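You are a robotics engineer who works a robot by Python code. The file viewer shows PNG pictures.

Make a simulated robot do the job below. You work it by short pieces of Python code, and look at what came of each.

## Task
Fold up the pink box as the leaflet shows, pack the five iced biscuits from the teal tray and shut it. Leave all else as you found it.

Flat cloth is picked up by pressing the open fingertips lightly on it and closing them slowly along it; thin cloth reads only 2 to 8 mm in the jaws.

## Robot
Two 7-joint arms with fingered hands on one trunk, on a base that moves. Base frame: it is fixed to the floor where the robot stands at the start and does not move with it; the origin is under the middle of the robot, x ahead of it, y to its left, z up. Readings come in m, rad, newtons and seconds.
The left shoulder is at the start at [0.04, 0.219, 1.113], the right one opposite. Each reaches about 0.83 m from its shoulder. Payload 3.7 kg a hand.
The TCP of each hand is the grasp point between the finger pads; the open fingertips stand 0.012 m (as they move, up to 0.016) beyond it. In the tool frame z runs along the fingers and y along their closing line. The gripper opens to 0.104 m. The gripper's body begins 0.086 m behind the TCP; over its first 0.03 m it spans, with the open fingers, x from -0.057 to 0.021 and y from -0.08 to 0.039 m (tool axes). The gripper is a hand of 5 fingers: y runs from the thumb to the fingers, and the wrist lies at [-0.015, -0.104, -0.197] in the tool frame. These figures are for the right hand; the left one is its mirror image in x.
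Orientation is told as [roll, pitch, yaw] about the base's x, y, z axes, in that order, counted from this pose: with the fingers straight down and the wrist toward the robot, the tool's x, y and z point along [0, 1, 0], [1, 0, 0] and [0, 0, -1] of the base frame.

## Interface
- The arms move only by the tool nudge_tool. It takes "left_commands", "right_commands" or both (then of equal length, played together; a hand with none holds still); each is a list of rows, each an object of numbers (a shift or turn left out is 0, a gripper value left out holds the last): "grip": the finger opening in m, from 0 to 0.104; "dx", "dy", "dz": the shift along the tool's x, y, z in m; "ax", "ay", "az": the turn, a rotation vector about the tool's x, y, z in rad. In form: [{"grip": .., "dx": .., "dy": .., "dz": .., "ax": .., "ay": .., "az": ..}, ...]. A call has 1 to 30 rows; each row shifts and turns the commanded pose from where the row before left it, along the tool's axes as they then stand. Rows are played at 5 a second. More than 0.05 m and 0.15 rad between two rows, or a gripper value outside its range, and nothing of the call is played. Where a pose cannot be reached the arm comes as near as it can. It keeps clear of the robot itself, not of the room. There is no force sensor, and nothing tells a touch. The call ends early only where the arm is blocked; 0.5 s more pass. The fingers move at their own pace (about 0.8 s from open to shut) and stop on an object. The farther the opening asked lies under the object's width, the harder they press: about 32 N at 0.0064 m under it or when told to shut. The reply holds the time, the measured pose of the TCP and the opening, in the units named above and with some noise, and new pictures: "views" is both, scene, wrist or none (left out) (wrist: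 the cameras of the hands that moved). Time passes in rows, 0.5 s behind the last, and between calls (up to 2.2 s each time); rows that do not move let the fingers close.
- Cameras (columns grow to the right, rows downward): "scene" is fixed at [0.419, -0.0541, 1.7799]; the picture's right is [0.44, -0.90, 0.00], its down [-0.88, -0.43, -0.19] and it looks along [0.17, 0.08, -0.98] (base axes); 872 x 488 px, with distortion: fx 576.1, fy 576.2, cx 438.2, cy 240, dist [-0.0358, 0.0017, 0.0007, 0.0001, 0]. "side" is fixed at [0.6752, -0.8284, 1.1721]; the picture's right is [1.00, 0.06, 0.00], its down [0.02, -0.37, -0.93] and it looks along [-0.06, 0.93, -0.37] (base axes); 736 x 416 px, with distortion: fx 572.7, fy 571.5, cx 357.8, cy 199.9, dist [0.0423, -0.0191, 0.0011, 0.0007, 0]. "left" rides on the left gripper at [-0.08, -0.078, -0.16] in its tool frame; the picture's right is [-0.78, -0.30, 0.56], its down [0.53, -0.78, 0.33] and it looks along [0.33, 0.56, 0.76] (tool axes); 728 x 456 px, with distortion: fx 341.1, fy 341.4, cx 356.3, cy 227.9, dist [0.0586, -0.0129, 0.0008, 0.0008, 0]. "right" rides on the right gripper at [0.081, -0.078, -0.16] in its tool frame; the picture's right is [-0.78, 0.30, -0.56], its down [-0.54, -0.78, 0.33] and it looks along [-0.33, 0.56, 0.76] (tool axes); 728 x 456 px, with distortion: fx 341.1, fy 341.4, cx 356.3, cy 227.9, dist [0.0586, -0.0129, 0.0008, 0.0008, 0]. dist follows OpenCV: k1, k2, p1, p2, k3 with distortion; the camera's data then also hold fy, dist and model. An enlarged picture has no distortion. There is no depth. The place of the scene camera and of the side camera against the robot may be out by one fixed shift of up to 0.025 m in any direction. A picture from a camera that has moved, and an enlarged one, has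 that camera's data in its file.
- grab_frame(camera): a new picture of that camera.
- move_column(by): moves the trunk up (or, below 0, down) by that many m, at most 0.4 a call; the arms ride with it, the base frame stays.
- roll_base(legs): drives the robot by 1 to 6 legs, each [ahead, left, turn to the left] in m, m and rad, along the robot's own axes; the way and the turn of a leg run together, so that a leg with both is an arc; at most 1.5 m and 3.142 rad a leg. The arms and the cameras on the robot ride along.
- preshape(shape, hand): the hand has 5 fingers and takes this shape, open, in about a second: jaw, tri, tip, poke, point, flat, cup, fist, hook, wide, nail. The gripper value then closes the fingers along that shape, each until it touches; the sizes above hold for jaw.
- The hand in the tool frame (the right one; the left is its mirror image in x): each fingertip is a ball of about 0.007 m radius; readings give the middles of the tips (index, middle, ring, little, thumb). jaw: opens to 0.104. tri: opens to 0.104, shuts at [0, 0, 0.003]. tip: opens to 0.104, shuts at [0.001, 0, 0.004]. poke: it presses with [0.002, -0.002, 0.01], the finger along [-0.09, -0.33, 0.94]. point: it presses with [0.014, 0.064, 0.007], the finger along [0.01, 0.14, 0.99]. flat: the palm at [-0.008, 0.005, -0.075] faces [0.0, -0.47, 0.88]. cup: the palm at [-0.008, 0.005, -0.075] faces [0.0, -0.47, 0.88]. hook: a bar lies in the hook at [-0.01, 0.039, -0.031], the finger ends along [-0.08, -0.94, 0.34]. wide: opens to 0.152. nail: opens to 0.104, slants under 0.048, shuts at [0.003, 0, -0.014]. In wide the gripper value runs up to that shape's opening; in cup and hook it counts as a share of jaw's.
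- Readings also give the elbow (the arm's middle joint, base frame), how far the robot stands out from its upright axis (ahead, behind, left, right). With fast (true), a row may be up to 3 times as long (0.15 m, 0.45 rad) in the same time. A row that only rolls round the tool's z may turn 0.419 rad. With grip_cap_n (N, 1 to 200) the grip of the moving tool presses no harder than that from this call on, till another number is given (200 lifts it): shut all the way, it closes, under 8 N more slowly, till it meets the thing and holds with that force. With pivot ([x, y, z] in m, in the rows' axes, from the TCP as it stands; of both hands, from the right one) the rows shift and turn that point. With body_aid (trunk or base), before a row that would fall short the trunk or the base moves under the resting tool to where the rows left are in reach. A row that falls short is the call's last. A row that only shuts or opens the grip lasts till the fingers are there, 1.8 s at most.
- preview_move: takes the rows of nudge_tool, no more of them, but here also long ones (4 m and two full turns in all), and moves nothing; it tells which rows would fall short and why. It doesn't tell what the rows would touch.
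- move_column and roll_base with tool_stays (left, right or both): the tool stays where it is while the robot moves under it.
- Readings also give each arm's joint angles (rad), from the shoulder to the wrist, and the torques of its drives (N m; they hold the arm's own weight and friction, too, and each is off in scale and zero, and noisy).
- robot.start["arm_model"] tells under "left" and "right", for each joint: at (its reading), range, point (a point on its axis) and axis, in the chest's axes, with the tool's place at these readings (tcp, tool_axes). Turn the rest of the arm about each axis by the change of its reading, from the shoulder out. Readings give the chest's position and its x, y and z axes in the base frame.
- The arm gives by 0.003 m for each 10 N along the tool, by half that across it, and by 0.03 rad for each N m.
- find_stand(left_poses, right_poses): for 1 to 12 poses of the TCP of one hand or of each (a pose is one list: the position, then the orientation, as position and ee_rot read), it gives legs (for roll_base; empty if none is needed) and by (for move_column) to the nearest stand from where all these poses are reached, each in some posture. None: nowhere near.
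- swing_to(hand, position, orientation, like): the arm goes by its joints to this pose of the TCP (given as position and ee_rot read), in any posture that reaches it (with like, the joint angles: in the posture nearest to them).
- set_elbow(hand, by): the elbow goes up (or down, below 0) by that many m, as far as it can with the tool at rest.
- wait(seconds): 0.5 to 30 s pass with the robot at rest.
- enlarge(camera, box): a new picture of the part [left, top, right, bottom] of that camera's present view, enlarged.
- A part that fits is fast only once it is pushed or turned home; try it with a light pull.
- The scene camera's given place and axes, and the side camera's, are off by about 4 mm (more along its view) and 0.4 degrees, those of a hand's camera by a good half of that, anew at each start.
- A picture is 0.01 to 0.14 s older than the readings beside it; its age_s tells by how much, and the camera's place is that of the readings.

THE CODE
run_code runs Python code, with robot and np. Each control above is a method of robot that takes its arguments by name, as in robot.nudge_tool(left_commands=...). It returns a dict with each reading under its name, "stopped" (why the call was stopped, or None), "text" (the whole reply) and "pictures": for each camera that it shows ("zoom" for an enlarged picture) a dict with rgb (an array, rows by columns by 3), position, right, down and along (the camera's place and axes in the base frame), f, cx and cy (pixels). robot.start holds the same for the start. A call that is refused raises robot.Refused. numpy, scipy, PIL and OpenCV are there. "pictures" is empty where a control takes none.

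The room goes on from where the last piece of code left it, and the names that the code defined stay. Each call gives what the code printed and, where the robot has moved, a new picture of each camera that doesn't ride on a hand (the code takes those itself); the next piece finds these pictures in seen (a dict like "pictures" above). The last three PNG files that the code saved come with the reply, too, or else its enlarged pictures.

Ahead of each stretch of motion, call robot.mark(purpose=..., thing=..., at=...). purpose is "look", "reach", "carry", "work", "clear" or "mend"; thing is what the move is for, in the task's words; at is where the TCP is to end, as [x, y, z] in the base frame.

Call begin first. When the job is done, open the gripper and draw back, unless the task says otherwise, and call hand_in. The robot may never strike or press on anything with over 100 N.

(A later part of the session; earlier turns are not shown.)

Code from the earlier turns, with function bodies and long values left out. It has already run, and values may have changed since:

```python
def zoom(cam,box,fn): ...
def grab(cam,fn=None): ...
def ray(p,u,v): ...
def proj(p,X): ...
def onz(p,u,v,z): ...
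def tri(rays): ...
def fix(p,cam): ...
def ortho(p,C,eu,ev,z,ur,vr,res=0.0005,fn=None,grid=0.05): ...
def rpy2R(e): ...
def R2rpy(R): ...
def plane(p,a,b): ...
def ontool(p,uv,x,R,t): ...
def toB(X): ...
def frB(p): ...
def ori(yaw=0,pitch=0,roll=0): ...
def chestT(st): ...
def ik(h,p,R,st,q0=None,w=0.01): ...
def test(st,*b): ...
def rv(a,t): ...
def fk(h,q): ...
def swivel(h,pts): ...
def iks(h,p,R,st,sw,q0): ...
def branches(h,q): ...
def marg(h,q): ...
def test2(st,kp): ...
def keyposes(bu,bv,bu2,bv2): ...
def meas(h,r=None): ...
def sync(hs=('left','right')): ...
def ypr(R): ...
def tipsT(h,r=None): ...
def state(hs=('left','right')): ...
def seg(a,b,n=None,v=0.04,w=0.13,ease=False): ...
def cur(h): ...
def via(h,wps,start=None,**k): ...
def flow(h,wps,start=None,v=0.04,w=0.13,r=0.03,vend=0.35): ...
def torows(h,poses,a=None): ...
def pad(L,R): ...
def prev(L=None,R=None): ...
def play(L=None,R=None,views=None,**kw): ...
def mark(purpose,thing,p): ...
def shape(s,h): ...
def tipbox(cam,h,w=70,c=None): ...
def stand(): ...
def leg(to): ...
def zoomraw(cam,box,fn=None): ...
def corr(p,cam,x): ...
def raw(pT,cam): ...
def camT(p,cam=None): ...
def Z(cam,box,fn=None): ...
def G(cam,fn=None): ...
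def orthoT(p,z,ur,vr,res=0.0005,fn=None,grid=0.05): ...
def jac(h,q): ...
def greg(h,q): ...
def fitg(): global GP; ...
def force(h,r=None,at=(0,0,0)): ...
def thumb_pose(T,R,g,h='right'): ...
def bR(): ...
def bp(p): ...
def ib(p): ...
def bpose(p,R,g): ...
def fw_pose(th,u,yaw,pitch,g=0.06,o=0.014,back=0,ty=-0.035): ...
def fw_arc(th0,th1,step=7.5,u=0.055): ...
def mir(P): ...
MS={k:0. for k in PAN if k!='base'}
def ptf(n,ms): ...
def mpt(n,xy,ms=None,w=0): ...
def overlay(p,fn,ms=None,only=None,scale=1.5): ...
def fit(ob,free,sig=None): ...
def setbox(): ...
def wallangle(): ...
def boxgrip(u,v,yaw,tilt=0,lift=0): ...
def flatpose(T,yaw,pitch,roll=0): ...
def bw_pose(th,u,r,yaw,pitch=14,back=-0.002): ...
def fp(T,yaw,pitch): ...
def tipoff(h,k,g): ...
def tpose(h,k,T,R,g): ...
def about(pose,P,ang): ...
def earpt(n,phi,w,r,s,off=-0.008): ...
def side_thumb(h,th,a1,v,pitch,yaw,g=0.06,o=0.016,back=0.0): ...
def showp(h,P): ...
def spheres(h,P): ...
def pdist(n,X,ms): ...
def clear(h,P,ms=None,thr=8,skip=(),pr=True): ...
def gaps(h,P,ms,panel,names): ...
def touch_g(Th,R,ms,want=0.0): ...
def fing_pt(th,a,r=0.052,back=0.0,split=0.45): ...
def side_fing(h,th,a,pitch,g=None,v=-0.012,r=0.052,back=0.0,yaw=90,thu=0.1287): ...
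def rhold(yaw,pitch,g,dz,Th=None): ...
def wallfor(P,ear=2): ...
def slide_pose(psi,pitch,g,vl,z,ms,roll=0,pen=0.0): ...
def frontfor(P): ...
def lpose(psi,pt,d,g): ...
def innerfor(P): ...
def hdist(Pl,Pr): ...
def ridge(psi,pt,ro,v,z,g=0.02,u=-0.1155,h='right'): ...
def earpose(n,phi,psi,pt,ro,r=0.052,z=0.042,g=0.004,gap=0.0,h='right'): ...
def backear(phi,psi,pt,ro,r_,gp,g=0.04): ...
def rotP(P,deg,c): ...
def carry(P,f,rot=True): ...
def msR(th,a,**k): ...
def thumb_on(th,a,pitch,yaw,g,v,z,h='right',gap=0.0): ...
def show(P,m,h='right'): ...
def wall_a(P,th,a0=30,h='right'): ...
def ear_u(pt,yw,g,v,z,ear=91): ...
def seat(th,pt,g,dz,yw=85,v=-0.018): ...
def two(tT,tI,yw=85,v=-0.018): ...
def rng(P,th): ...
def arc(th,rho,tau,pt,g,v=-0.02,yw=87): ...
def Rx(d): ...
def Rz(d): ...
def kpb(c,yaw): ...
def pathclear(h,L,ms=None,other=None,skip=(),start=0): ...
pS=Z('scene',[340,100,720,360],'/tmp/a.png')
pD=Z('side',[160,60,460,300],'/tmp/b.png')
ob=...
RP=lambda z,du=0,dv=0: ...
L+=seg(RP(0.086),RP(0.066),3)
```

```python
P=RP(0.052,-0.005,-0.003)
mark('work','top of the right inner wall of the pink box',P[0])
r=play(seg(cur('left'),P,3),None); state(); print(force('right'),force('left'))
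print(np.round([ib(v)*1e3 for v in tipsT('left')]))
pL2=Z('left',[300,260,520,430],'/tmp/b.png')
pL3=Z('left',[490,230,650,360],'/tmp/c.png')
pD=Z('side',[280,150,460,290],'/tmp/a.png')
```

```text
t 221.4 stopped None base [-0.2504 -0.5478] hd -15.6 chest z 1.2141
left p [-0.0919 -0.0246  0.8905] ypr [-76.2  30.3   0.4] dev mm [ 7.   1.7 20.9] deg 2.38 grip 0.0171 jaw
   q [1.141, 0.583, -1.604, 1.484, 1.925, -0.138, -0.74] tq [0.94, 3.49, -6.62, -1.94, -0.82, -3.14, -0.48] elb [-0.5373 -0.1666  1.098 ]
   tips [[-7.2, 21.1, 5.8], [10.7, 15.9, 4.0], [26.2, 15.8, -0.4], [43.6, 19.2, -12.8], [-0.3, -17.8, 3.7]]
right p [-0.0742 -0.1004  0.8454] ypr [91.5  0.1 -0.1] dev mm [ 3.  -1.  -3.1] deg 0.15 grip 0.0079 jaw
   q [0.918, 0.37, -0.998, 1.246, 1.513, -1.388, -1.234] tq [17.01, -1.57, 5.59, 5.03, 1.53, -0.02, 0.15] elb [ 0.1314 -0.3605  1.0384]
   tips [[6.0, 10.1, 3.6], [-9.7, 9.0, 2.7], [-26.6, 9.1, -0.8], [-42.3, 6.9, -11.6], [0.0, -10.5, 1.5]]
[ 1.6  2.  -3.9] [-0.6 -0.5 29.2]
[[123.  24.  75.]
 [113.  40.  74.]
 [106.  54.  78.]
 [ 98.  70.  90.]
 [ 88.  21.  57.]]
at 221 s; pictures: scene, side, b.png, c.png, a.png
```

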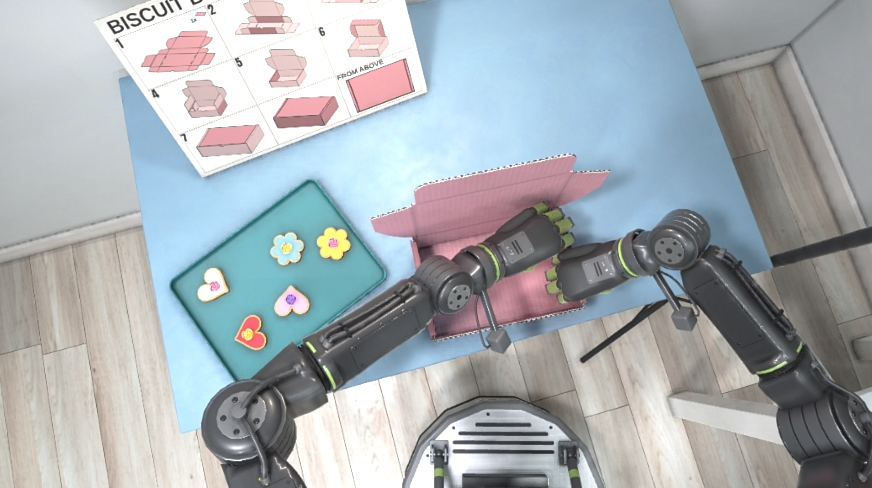

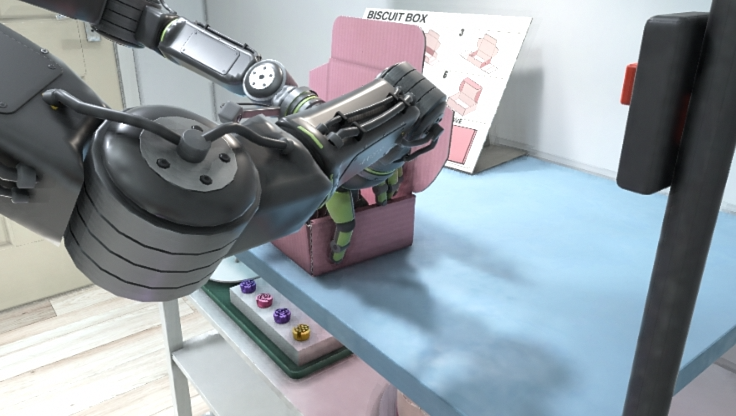

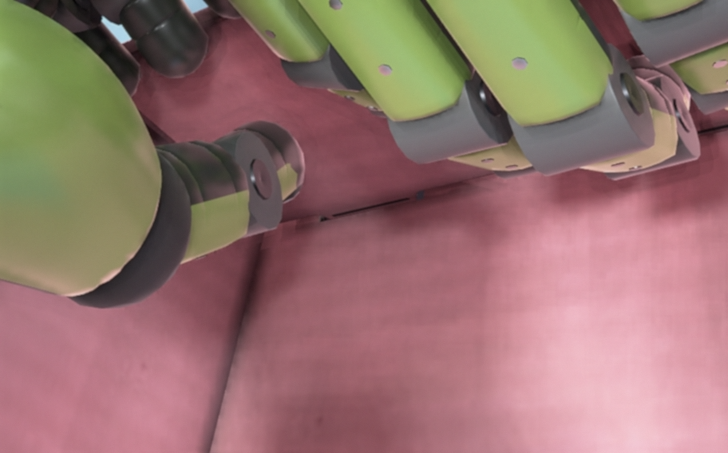

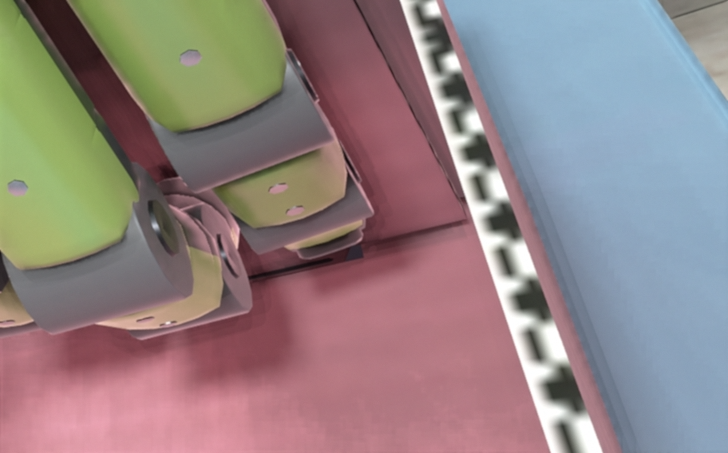

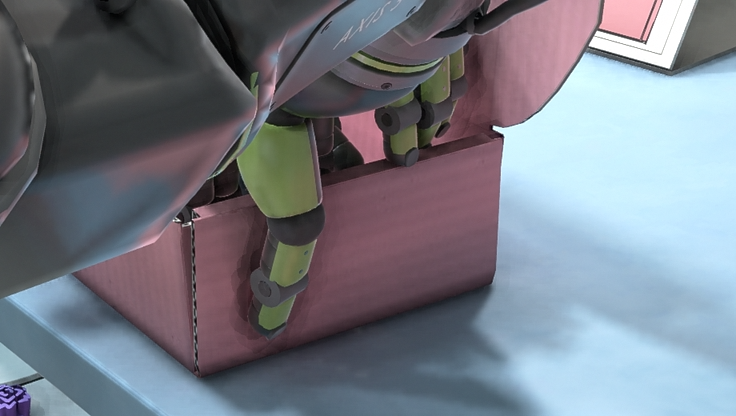

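```python
P=RP(0.041,-0.007,-0.005)
mark('work','top of the right inner wall of the pink box',P[0])
r=play(seg(cur('left'),P,2),None); state(); print(force('right'),force('left'))
print(np.round([ib(v)*1e3 for v in tipsT('left')]))
pL2=Z('left',[350,310,470,390],'/tmp/b.png')
pL3=Z('left',[490,230,650,360],'/tmp/c.png')
pD=Z('side',[280,150,460,290],'/tmp/a.png')
```

```text
t 222.3 stopped None base [-0.2505 -0.5479] hd -15.6 chest z 1.2138
left p [-0.0944 -0.0267  0.8887] ypr [-76.1  31.5   0.5] dev mm [ 6.6  1.5 30.1] deg 3.54 grip 0.0168 jaw
   q [1.084, 0.585, -1.536, 1.478, 1.937, -0.154, -0.799] tq [-6.29, 5.83, -12.82, -4.56, -1.46, -5.08, -0.7] elb [-0.5358 -0.1697  1.0868]
   tips [[-6.4, 21.6, 5.2], [10.7, 15.9, 4.0], [26.2, 15.8, -0.4], [43.6, 19.2, -12.8], [-0.3, -17.8, 3.7]]
right p [-0.0742 -0.1007  0.8454] ypr [91.5  0.1 -0.1] dev mm [ 3.  -1.2 -3.1] deg 0.15 grip 0.008 jaw
   q [0.92, 0.368, -0.998, 1.241, 1.513, -1.388, -1.236] tq [16.76, -1.13, 5.63, 6.05, 1.74, -0.18, 0.27] elb [ 0.1334 -0.3582  1.0394]
   tips [[6.0, 10.1, 3.6], [-9.7, 9.0, 2.7], [-26.6, 9.1, -0.8], [-42.3, 6.9, -11.6], [0.3, -8.3, 1.6]]
[ 1.7  3.3 -5.3] [ 1.2  0.4 42.7]
[[121.  23.  74.]
 [110.  38.  72.]
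 [104.  52.  76.]
 [ 95.  67.  89.]
 [ 86.  19.  55.]]
at 222 s; pictures: scene, side, b.png, c.png, a.png
```

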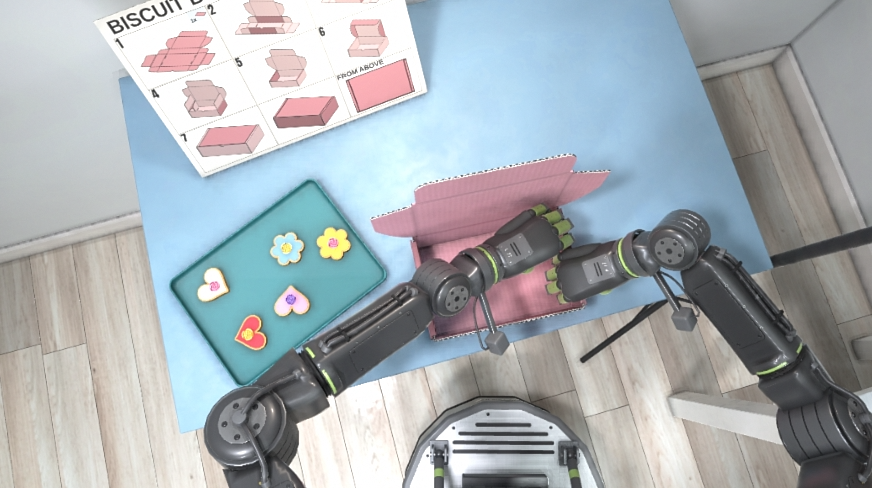

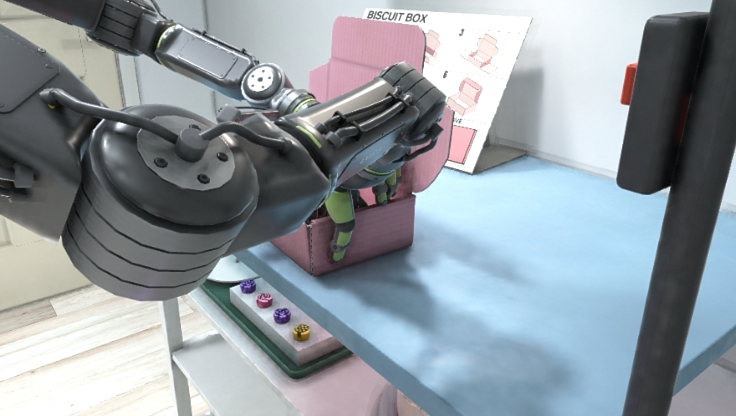

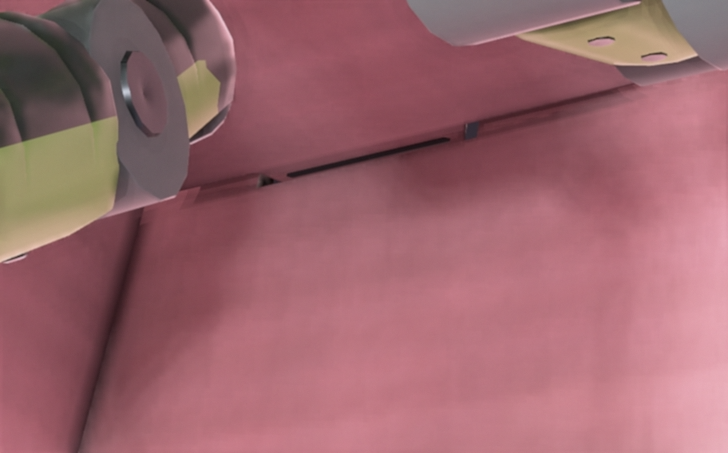

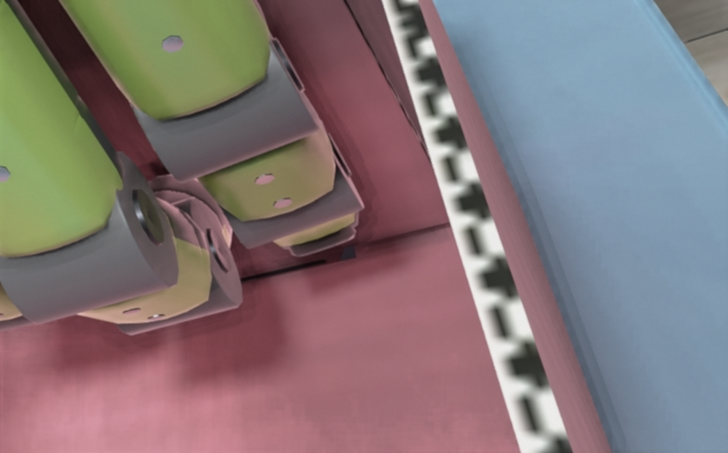

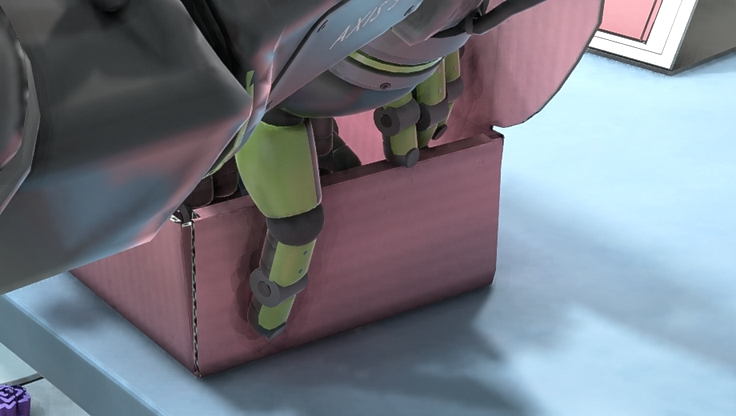

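```python
pS=Z('scene',[340,100,720,360],'/tmp/a.png')
pL=G('left')
pL4=Z('left',[280,200,400,300],'/tmp/b.png')
overlay(pD,'/tmp/c.png',only=['sideR','spineR','innerR','front'])
```

```text
at 222 s; pictures: a.png, b.png, c.png
```

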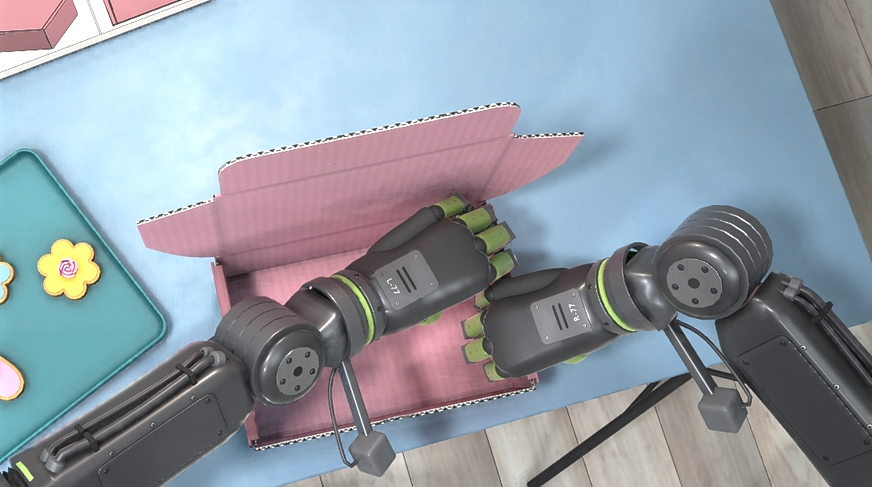

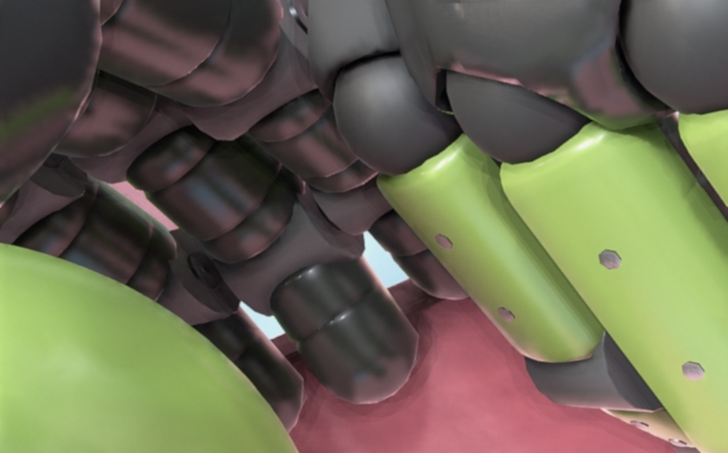

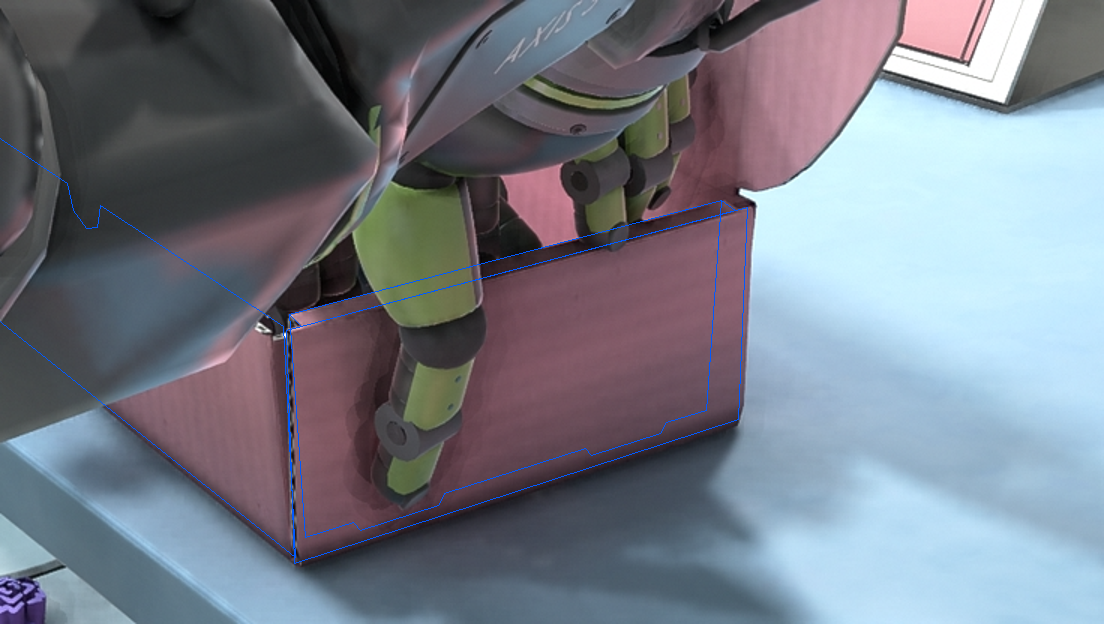

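```python
ob=[(pS,(583,133),'flapR',(169,267)),(pS,(137,225),'flapL',(-169,267)),(pS,(534,383),'front',(117,-145)),(pS,(254,447),'front',(-117,-145)),(pS,(213,263),'sideL',(-189,78)),(pD,(199,376),'sideR',(120,-78)),(pD,(493,283),'sideR',(120,78)),(pD,(503,138),'sideR',(189,78))]
fit(ob,['u','v','yaw','front','back','sideR']); setbox()
RP=lambda z,du=0,dv=0: ridge(-84,21,0,0.030+dv,z,g=0.017,u=0.1135+du,h='left')
P=RP(0.079,0.002,-0.004); print(hdist(P,cur('right'))); clear('left',P,thr=12)
A=cur('left'); U=(A[0]+np.array([0.006,0.004,0.046]),A[1],A[2])
L=seg(A,U,3)+seg(U,RP(0.087),2)+seg(RP(0.087),RP(0.073,-0.002),2); pathclear('left',L,other=[cur('right')],skip=('sideR','spineR','innerR','earBR','earFR'))
mark('work','top of the right inner wall of the pink box',L[-1][0])
r=play(L,None); state(); print(force('right'),force('left'))
print(np.round([ib(v)*1e3 for v in tipsT('left')]))
pL4=Z('left',[280,200,480,380],'/tmp/b.png')
pD=Z('side',[340,160,440,230],'/tmp/a.png')
pS2=Z('scene',[510,190,600,280],'/tmp/c.png')
```

```text
{'u': -191.7, 'v': -45.1, 'yaw': -3.0, 'front': 88.5, 'back': 85.3, 'sideR': 89.3} res mm [1.  1.6 1.2 1.7 0.8 1.1 1.1 1.1]
(5, 'index3', 'palm')
    lid:little1 10, earBR:middleTip 3, flapR:little1 9, sideR:indexTip 2, spineR:middleTip -1, innerR:middleTip 0
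0:lid/little1 6 hands 5 | 1:lid/little1 6 hands 8 | 2:lid/little1 6 hands 12 | 3:lid/little1 6 hands 11 | 4:lid/little1 6 hands 9 | 5:flapR/little1 6 hands 9 | 6:lid/little1 5 hands 9
t 224.2 stopped None base [-0.2505 -0.5479] hd -15.6 chest z 1.2107
left p [-0.0904 -0.0268  0.8974] ypr [-87.   21.3   0.3] dev mm [ 4.5 -2.5  4.8] deg 0.45 grip 0.0164 jaw
   q [1.218, 0.515, -1.56, 1.37, 2.018, -0.469, -0.864] tq [12.21, 0.85, 2.73, 0.74, -0.31, 0.22, -0.2] elb [-0.5138 -0.1539  1.1128]
   tips [[-6.0, 16.2, 4.1], [10.7, 15.9, 4.0], [26.2, 15.8, -0.4], [43.6, 19.2, -12.8], [-0.3, -17.8, 3.7]]
right p [-0.0738 -0.1004  0.8453] ypr [91.5  0.2 -0.1] dev mm [ 3.4 -0.9 -3.2] deg 0.20 grip 0.0078 jaw
   q [0.92, 0.375, -0.997, 1.262, 1.515, -1.391, -1.222] tq [16.98, -0.83, 5.78, 4.4, 1.17, 0.13, 0.06] elb [ 0.1339 -0.3587  1.039 ]
   tips [[5.6, 11.0, 4.6], [-10.7, 9.7, 1.8], [-27.1, 8.0, 0.6], [-42.1, 7.4, -12.8], [0.3, -8.3, 1.6]]
[ 0.6  0.8 -3. ] [-2.5 -1.8  9.5]
[[117.  19.  78.]
 [115.  36.  78.]
 [112.  51.  82.]
 [109.  68.  95.]
 [ 85.  22.  66.]]
at 224 s; pictures: scene, side, b.png, a.png, c.png
```

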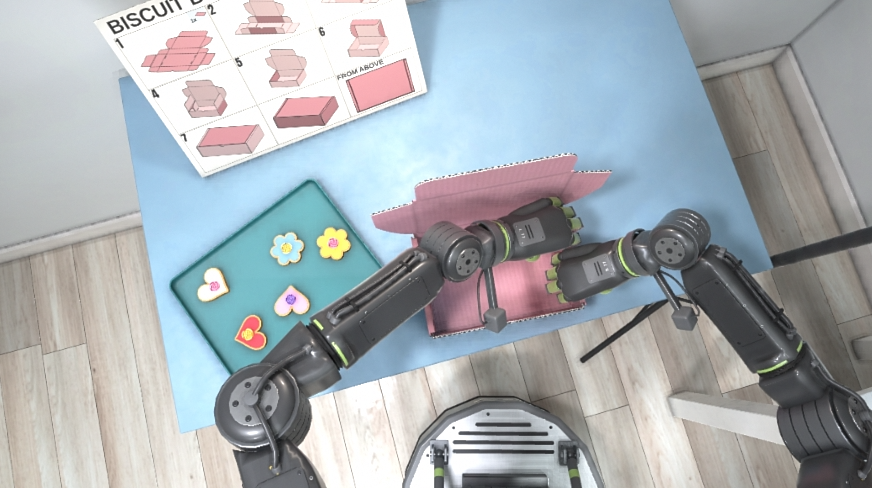

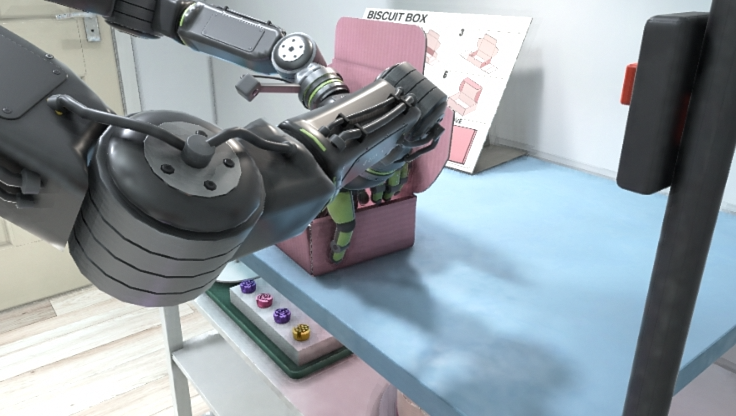

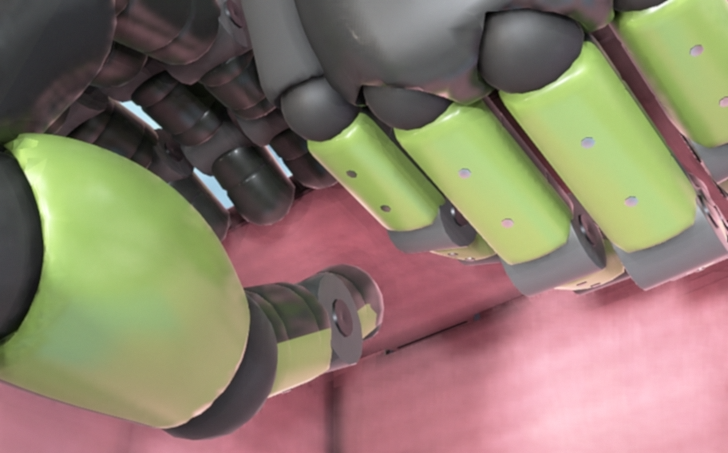

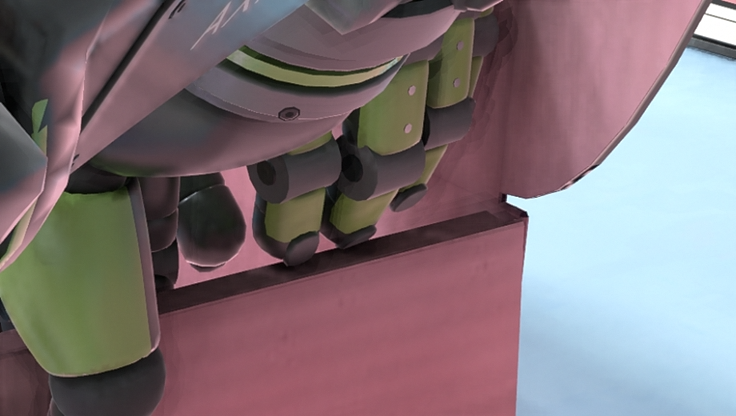

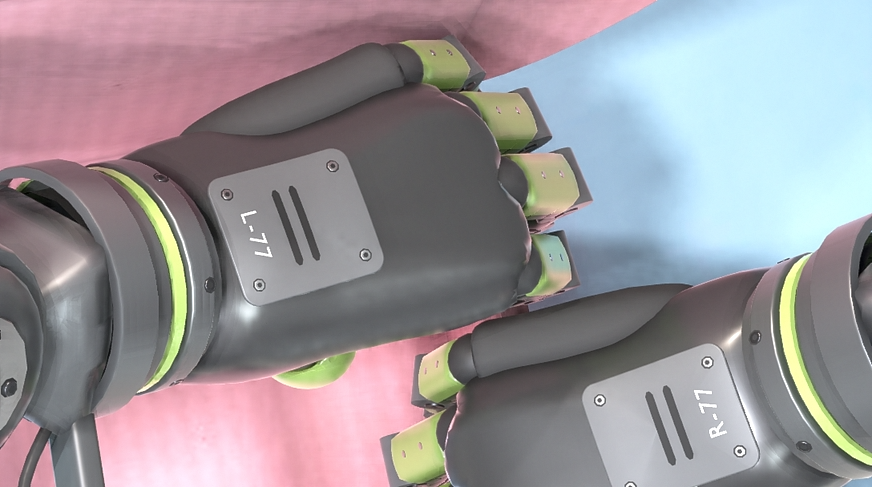

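```python
P=RP(0.047,-0.0045,-0.003)
mark('work','top of the right inner wall of the pink box',P[0])
r=play(seg(cur('left'),P,4),None); state(); print(force('right'),force('left'))
print(np.round([ib(v)*1e3 for v in tipsT('left')]))
pL4=Z('left',[350,310,470,390],'/tmp/b.png')
pD=Z('side',[340,160,440,230],'/tmp/a.png')
pL3=Z('left',[490,230,650,360],'/tmp/c.png')
```

```text
t 225.5 stopped None base [-0.2504 -0.5478] hd -15.7 chest z 1.2112
left p [-0.0888 -0.0283  0.8887] ypr [-87.   23.6  -0.1] dev mm [ 8.7 -1.1 22.1] deg 2.61 grip 0.0193 jaw
   q [1.145, 0.513, -1.492, 1.346, 2.047, -0.471, -0.953] tq [1.37, 5.38, -7.03, -3.16, -2.69, -2.31, -0.65] elb [-0.5173 -0.1637  1.096 ]
   tips [[-7.5, 32.4, 6.0], [10.7, 15.9, 4.0], [26.2, 15.8, -0.4], [43.6, 19.2, -12.8], [-0.3, -17.8, 3.7]]
right p [-0.0728 -0.1014  0.846 ] ypr [91.5  0.4 -0.1] dev mm [ 4.4 -1.9 -2.5] deg 0.41 grip 0.0079 jaw
   q [0.92, 0.374, -0.993, 1.251, 1.518, -1.391, -1.234] tq [16.85, -2.52, 5.95, 5.51, 1.69, 0.15, 0.15] elb [ 0.1339 -0.3587  1.039 ]
   tips [[5.5, 10.2, 4.1], [-11.2, 7.1, 0.3], [-27.6, 7.0, -0.3], [-43.3, 7.5, -13.3], [1.4, -10.8, 3.6]]
[ 2.7  1.6 -4.1] [ 2.6 -2.7 32. ]
[[135.  18.  75.]
 [117.  35.  70.]
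 [113.  50.  74.]
 [110.  67.  87.]
 [ 87.  20.  57.]]
at 226 s; pictures: scene, side, b.png, a.png, c.png
```

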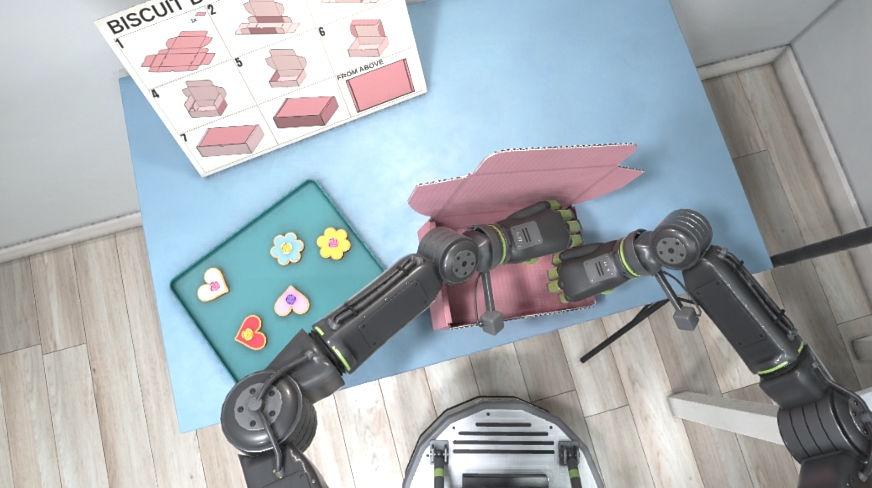

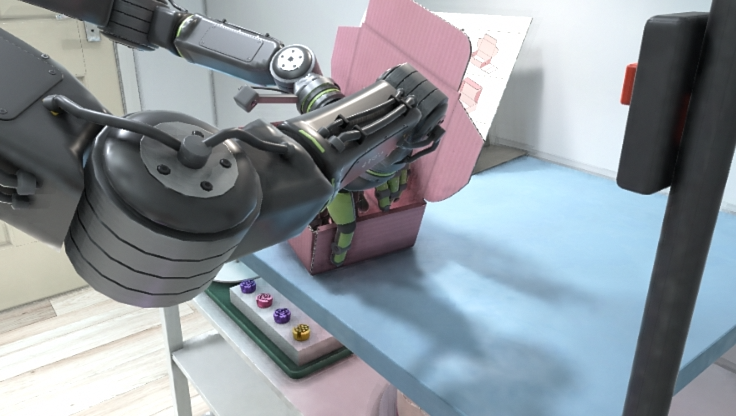

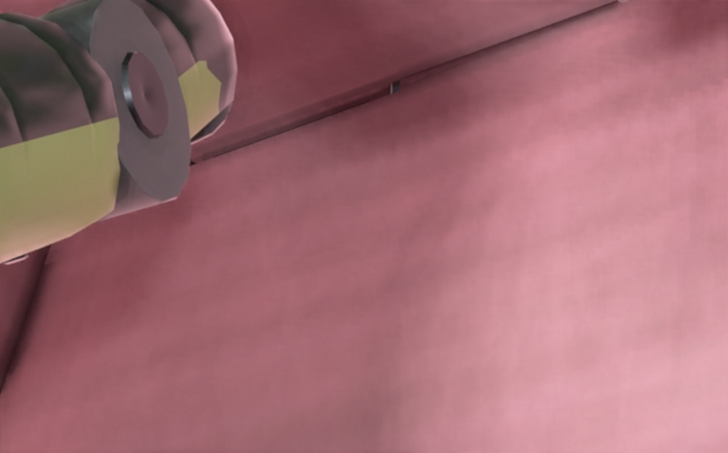

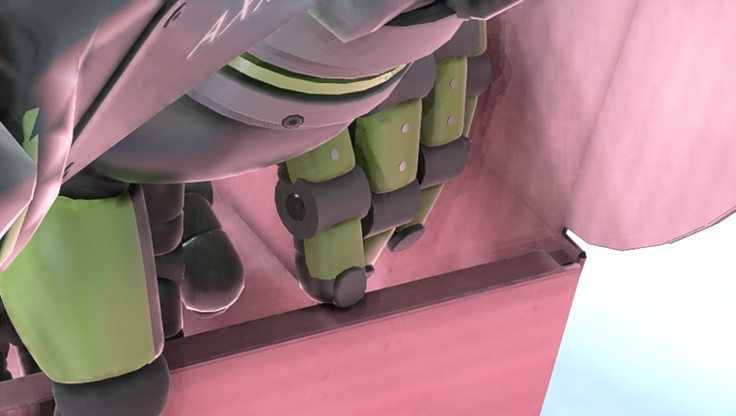

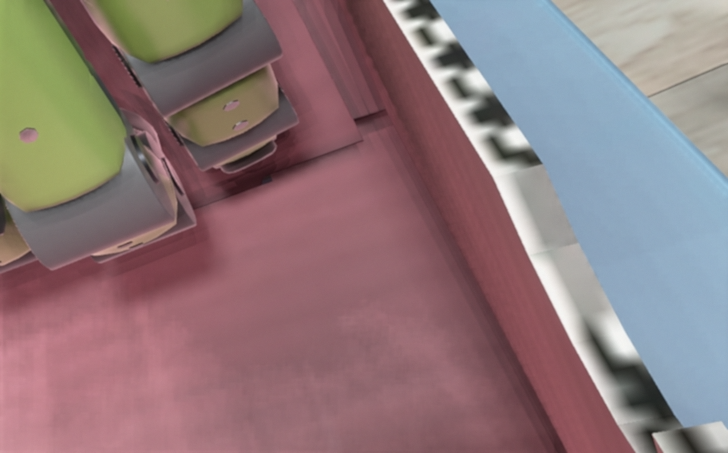

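```python
pS=Z('scene',[340,100,720,360],'/tmp/a.png')
pD=Z('side',[200,0,560,300],'/tmp/b.png')
pL=G('left','/tmp/c.png')
rr=robot.grab_frame(camera='left'); print(rr['text'][:900])
```

```text
taken
at 226 s; pictures: a.png, b.png, c.png
```

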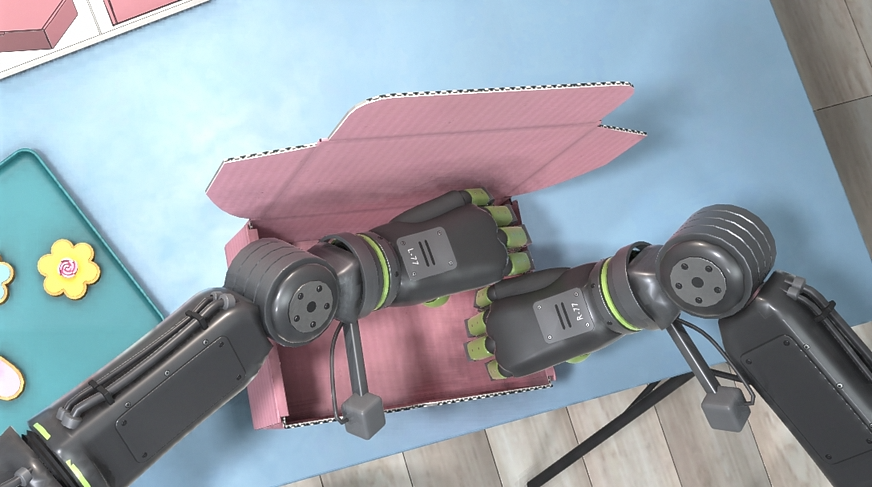

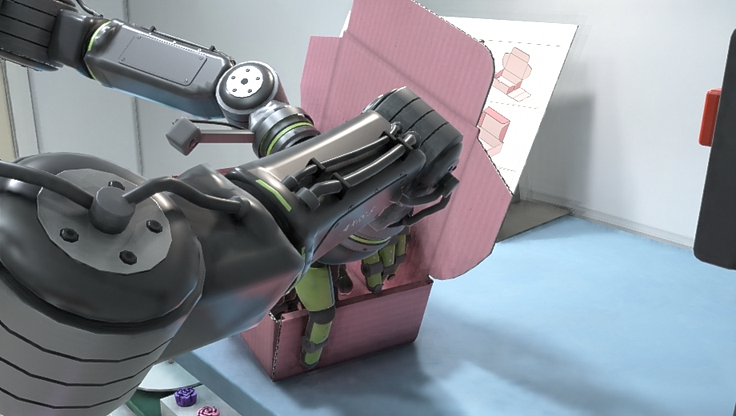

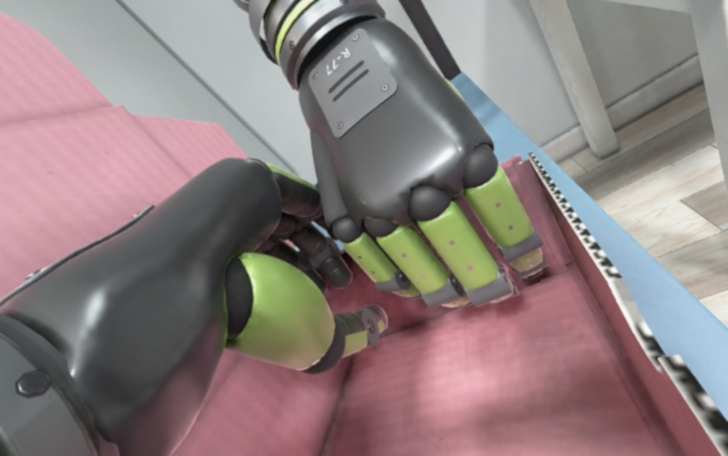

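```python
P=RP(0.074,-0.008,-0.002)
mark('mend','pink box, rocked onto its edge',P[0])
L=seg(cur('left'),RP(0.060,-0.010,-0.003),4)+seg(RP(0.060,-0.010,-0.003),P,3)
r=play(L,None); state(); print(force('right'),force('left'))
print(np.round([ib(v)*1e3 for v in tipsT('left')]))
pL4=Z('left',[350,310,470,390],'/tmp/b.png')
pD=Z('side',[340,160,440,230],'/tmp/a.png')
pL3=Z('left',[490,230,650,360],'/tmp/c.png')
```

```text
t 227.4 stopped None base [-0.2505 -0.5479] hd -15.6 chest z 1.212
left p [-0.0987 -0.0254  0.8942] ypr [-86.9  20.7   0.2] dev mm [2.3 0.6 0.6] deg 0.36 grip 0.0168 jaw
   q [1.204, 0.536, -1.546, 1.388, 1.991, -0.482, -0.85] tq [15.73, 1.34, 5.61, 2.44, 0.38, 0.76, 0.0] elb [-0.5209 -0.1591  1.112 ]
   tips [[-6.7, 16.4, 4.1], [10.7, 15.9, 4.0], [26.2, 15.8, -0.4], [43.6, 19.2, -12.8], [-0.3, -17.8, 3.7]]
right p [-0.0745 -0.1002  0.8476] ypr [91.6  0.2  0. ] dev mm [ 2.7 -0.7 -0.9] deg 0.23 grip 0.007 jaw
   q [0.92, 0.377, -0.995, 1.267, 1.515, -1.393, -1.218] tq [16.35, -0.42, 5.15, 3.8, 0.68, 0.18, 0.04] elb [ 0.1351 -0.3615  1.0371]
   tips [[4.8, 12.0, 5.1], [-10.1, 9.3, 2.3], [-27.4, 6.3, -1.5], [-43.3, 7.5, -13.3], [1.0, -8.0, 2.7]]
[-0.1  0.  -0.3] [-0.4 -0.1  0.5]
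[[109.  20.  75.]
 [107.  37.  75.]
 [104.  52.  79.]
 [101.  69.  92.]
 [ 77.  23.  63.]]
at 227 s; pictures: scene, side, b.png, a.png, c.png
```

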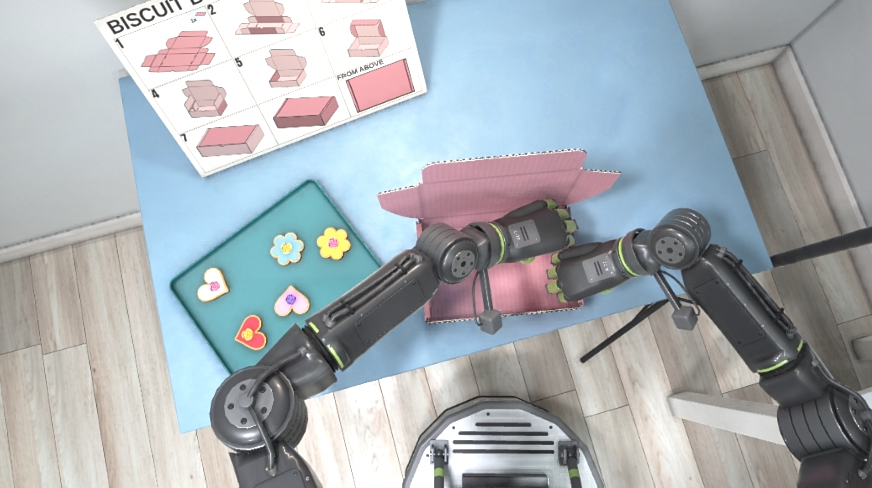

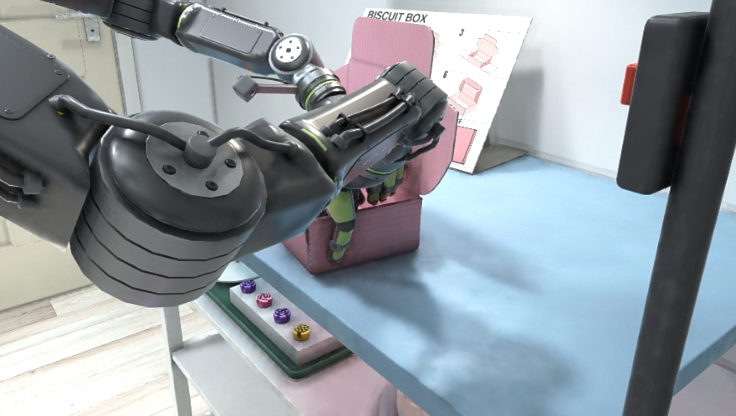

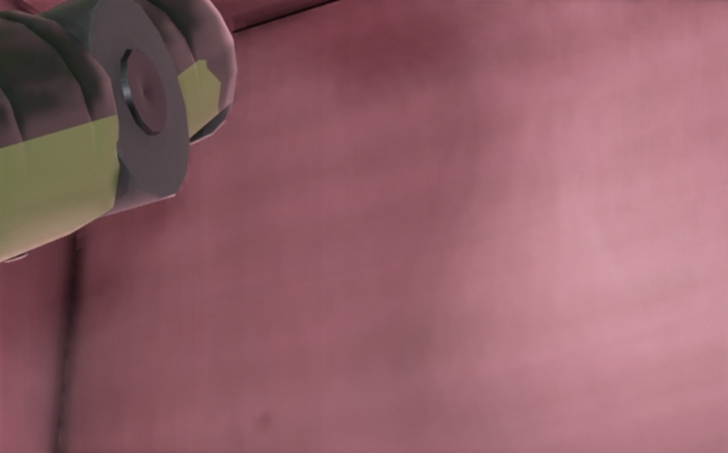

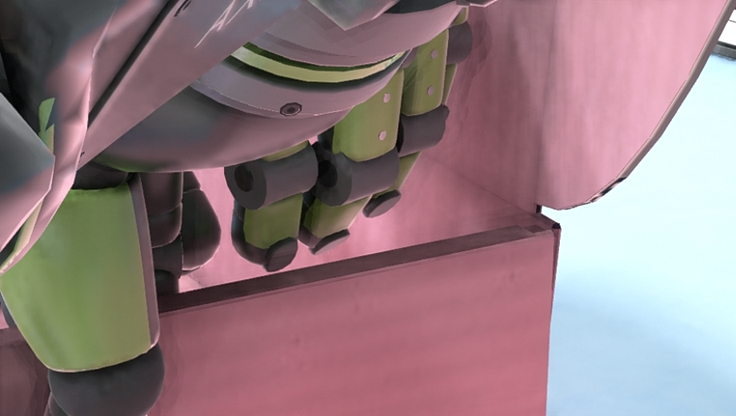

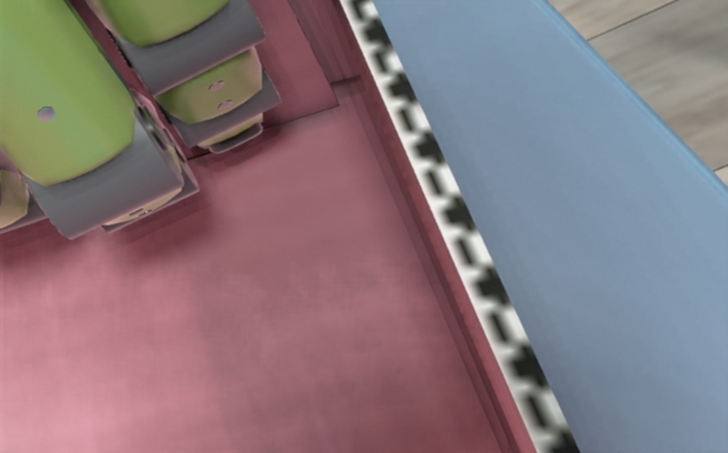

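```python
pL4=Z('left',[370,285,460,345],'/tmp/a.png')
pS=Z('scene',[340,100,720,360],'/tmp/b.png')
pR=G('right','/tmp/c.png')
```

```text
at 227 s; pictures: a.png, b.png, c.png
```

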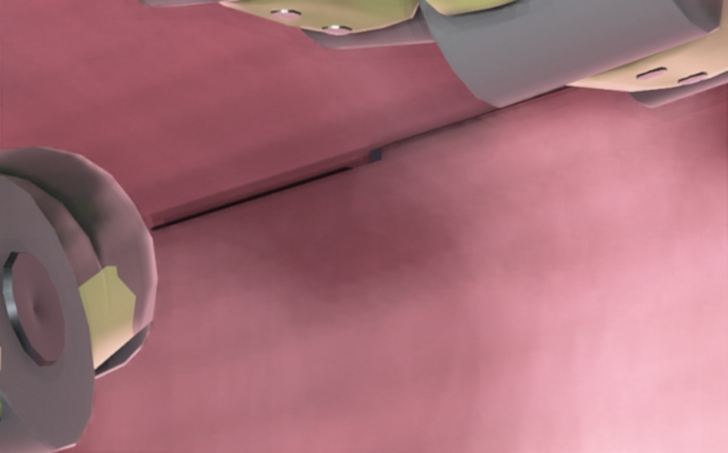

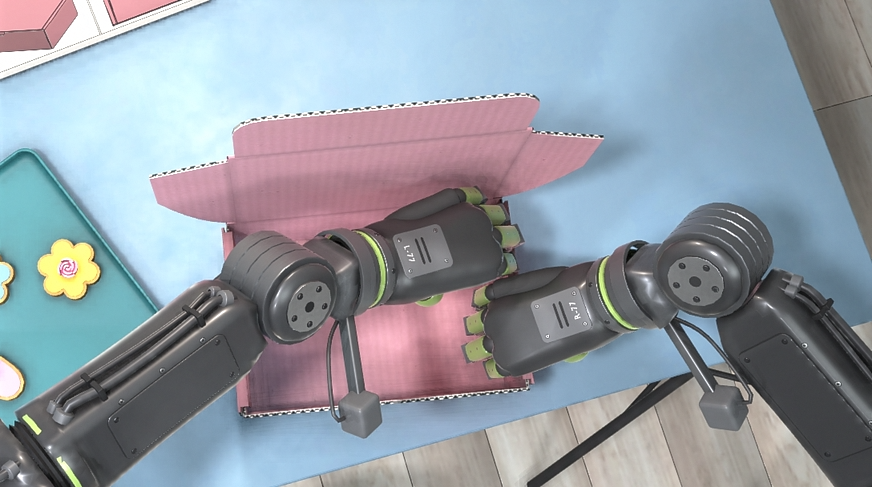

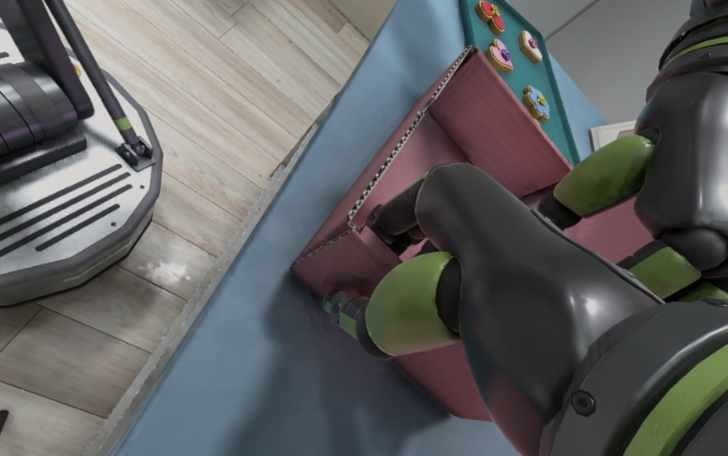

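```python
pD=Z('side',[260,130,460,290],'/tmp/a.png')
ob=[(pS,(604,137),'flapR',(169,267)),(pS,(150,178),'flapL',(-169,267)),(pS,(531,381),'front',(117,-145)),(pS,(241,415),'front',(-117,-145)),(pS,(225,228),'sideL',(-189,78)),(pS,(508,201),'sideR',(189,78))]
fit(ob,['u','v','yaw','front','back']); setbox()
overlay(pD,'/tmp/b.png',only=['sideR','spineR','innerR','front'])
print(np.round([ib(v)*1e3 for v in tipsT('right')])); print(np.round([ib(v)*1e3 for v in tipsT('left')]))
Pr=(*meas('right'),0.006); res=[]
for psi in (-60,-70,-80,-90):
  for pt in (0,5,10):
    for ro in (-10,0,10):
      for v in (0.015,0.02,0.025,0.03,0.035):
        P=tpose('left','thumb',[0.1145,v,0.079],ori(psi,pt,ro),0.0); nm,X,r=spheres('left',P)
        dl=min((pdist(n,X,MS)-r*1e3).min() for n in ('lid','back','flapR','tuck')); hd=hdist(P,Pr)
        res.append((min(dl,hd[0]),psi,pt,ro,v,round(dl),hd))
for x in sorted(res,reverse=True)[:12]: print(x[1:])
```

```text
{'u': -185.6, 'v': -32.0, 'yaw': -9.6, 'front': 89.1, 'back': 85.2} res mm [1.3 1.1 3.3 4.  0.4 1.3]
[[110. -56.  21.]
 [110. -41.  24.]
 [109. -23.  28.]
 [105.  -8.  39.]
 [129. -48.  23.]]
[[102.  18.  75.]
 [ 98.  35.  75.]
 [ 93.  50.  79.]
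 [ 88.  66.  92.]
 [ 70.  17.  63.]]
(-80, 10, 0, 0.025, 5, (8, 'thumb2', 'palm'))
(-90, 10, 0, 0.025, 8, (5, 'index3', 'palm'))
(-90, 5, 0, 0.025, 8, (5, 'index3', 'palm'))
(-80, 5, 0, 0.025, 4, (9, 'thumb2', 'palm'))
(-80, 10, 0, 0.02, 10, (4, 'thumb2', 'palm'))
(-80, 5, 0, 0.02, 9, (4, 'thumb2', 'palm'))
(-80, 0, 0, 0.025, 3, (7, 'palm', 'palm'))
(-80, 10, 10, 0.03, 6, (3, 'palm', 'palm'))
(-80, 0, 0, 0.02, 8, (3, 'palm', 'palm'))
(-90, 0, 0, 0.025, 8, (3, 'palm', 'palm'))
(-90, 10, 0, 0.03, 3, (10, 'index3', 'palm'))
(-90, 5, 0, 0.03, 3, (10, 'index3', 'palm'))
at 227 s; pictures: a.png, b.png
```

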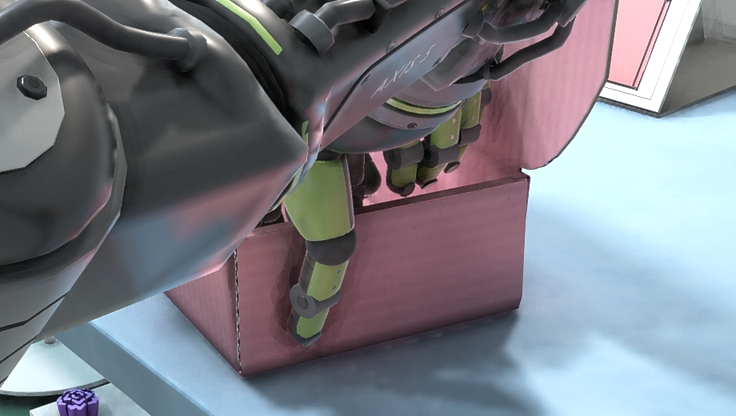

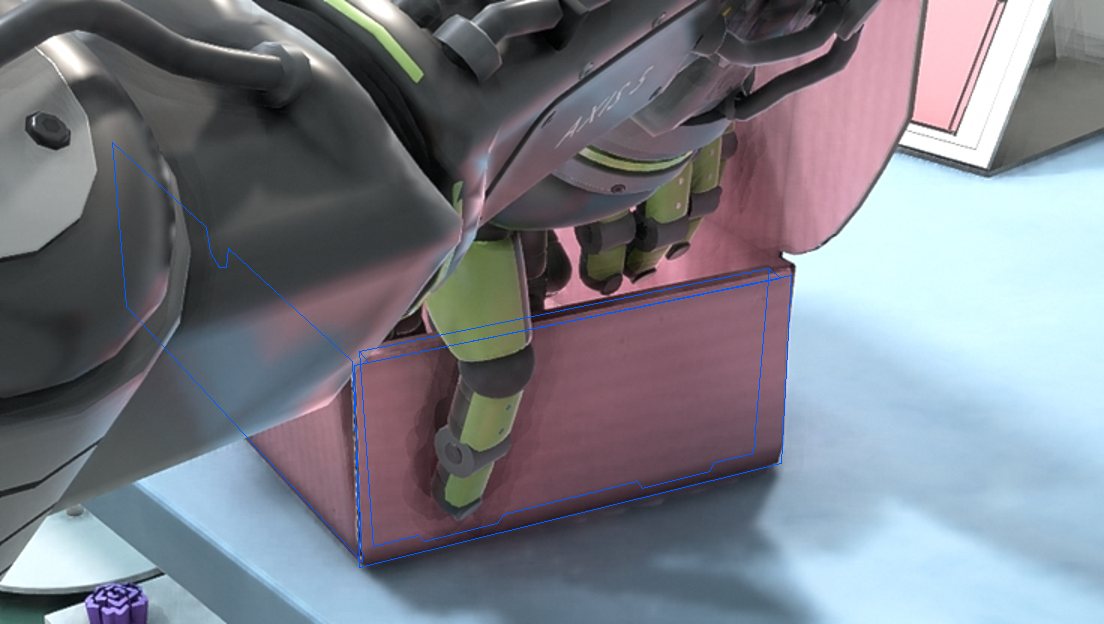

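```python
TP=lambda z,du=0,dv=0: tpose('left','thumb',[0.115+du,0.027+dv,z],ori(-83,7),0.0)
A=cur('left'); U=(A[0]+np.array([0.004,0,0.024]),TP(0.1)[1],0.004); U=seg(A,U,2)[0]; U=(A[0]+np.array([0.004,0,0.022]),U[1],0.006)
L=seg(A,U,2)+seg(U,TP(0.092),3)+seg(TP(0.092),TP(0.075),2); pathclear('left',L,other=[Pr])
mark('work','top of the right inner wall of the pink box',L[-1][0])
r=play(L,None); state(); print(force('right'),force('left'))
print(np.round([ib(v)*1e3 for v in tipsT('left')]))
pL4=Z('left',[280,200,480,380],'/tmp/b.png')
pD=Z('side',[340,160,440,230],'/tmp/a.png')
```

```text
0:lid/little1 11 hands 7 | 1:lid/little1 12 hands 7 | 2:lid/little1 9 hands 8 | 3:flapR/little1 7 hands 9 | 4:flapR/palm 5 hands 11 | 5:spineR/thumb1 3 hands 11 | 6:spineR/thumb1 -6 hands 10
t 230.0 stopped None base [-0.2505 -0.5479] hd -15.6 chest z 1.2121
left p [-0.0589 -0.0283  0.9005] ypr [-92.6   7.    0.2] dev mm [ 1.9 -3.5  0.1] deg 0.18 grip 0.0 jaw
   q [1.379, 0.298, -1.674, 1.175, 1.943, -0.695, -0.719] tq [16.5, 0.48, 4.78, 1.2, 0.31, 0.42, -0.03] elb [-0.4434 -0.1413  1.1531]
   tips [[-7.1, 5.4, 3.9], [11.8, 3.6, 3.0], [26.8, 2.9, 0.6], [42.9, 6.3, -12.2], [1.9, 4.2, -1.0]]
right p [-0.0742 -0.1003  0.8473] ypr [91.6  0.2  0. ] dev mm [ 3.  -0.8 -1.2] deg 0.23 grip 0.0076 jaw
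   q [0.92, 0.377, -0.997, 1.269, 1.515, -1.391, -1.218] tq [16.11, 0.12, 5.5, 4.14, 0.66, 0.24, 0.05] elb [ 0.1361 -0.3619  1.0347]
   tips [[5.4, 10.7, 4.4], [-10.1, 9.3, 2.3], [-27.4, 6.7, 0.1], [-43.3, 7.5, -13.3], [1.0, -8.4, 2.2]]
[-0.4 -0.1 -0.9] [0.3 0.3 1.9]
[[131.  18.  76.]
 [127.  37.  76.]
 [124.  52.  79.]
 [124.  68.  92.]
 [128.  27.  81.]]
at 230 s; pictures: scene, side, b.png, a.png
```

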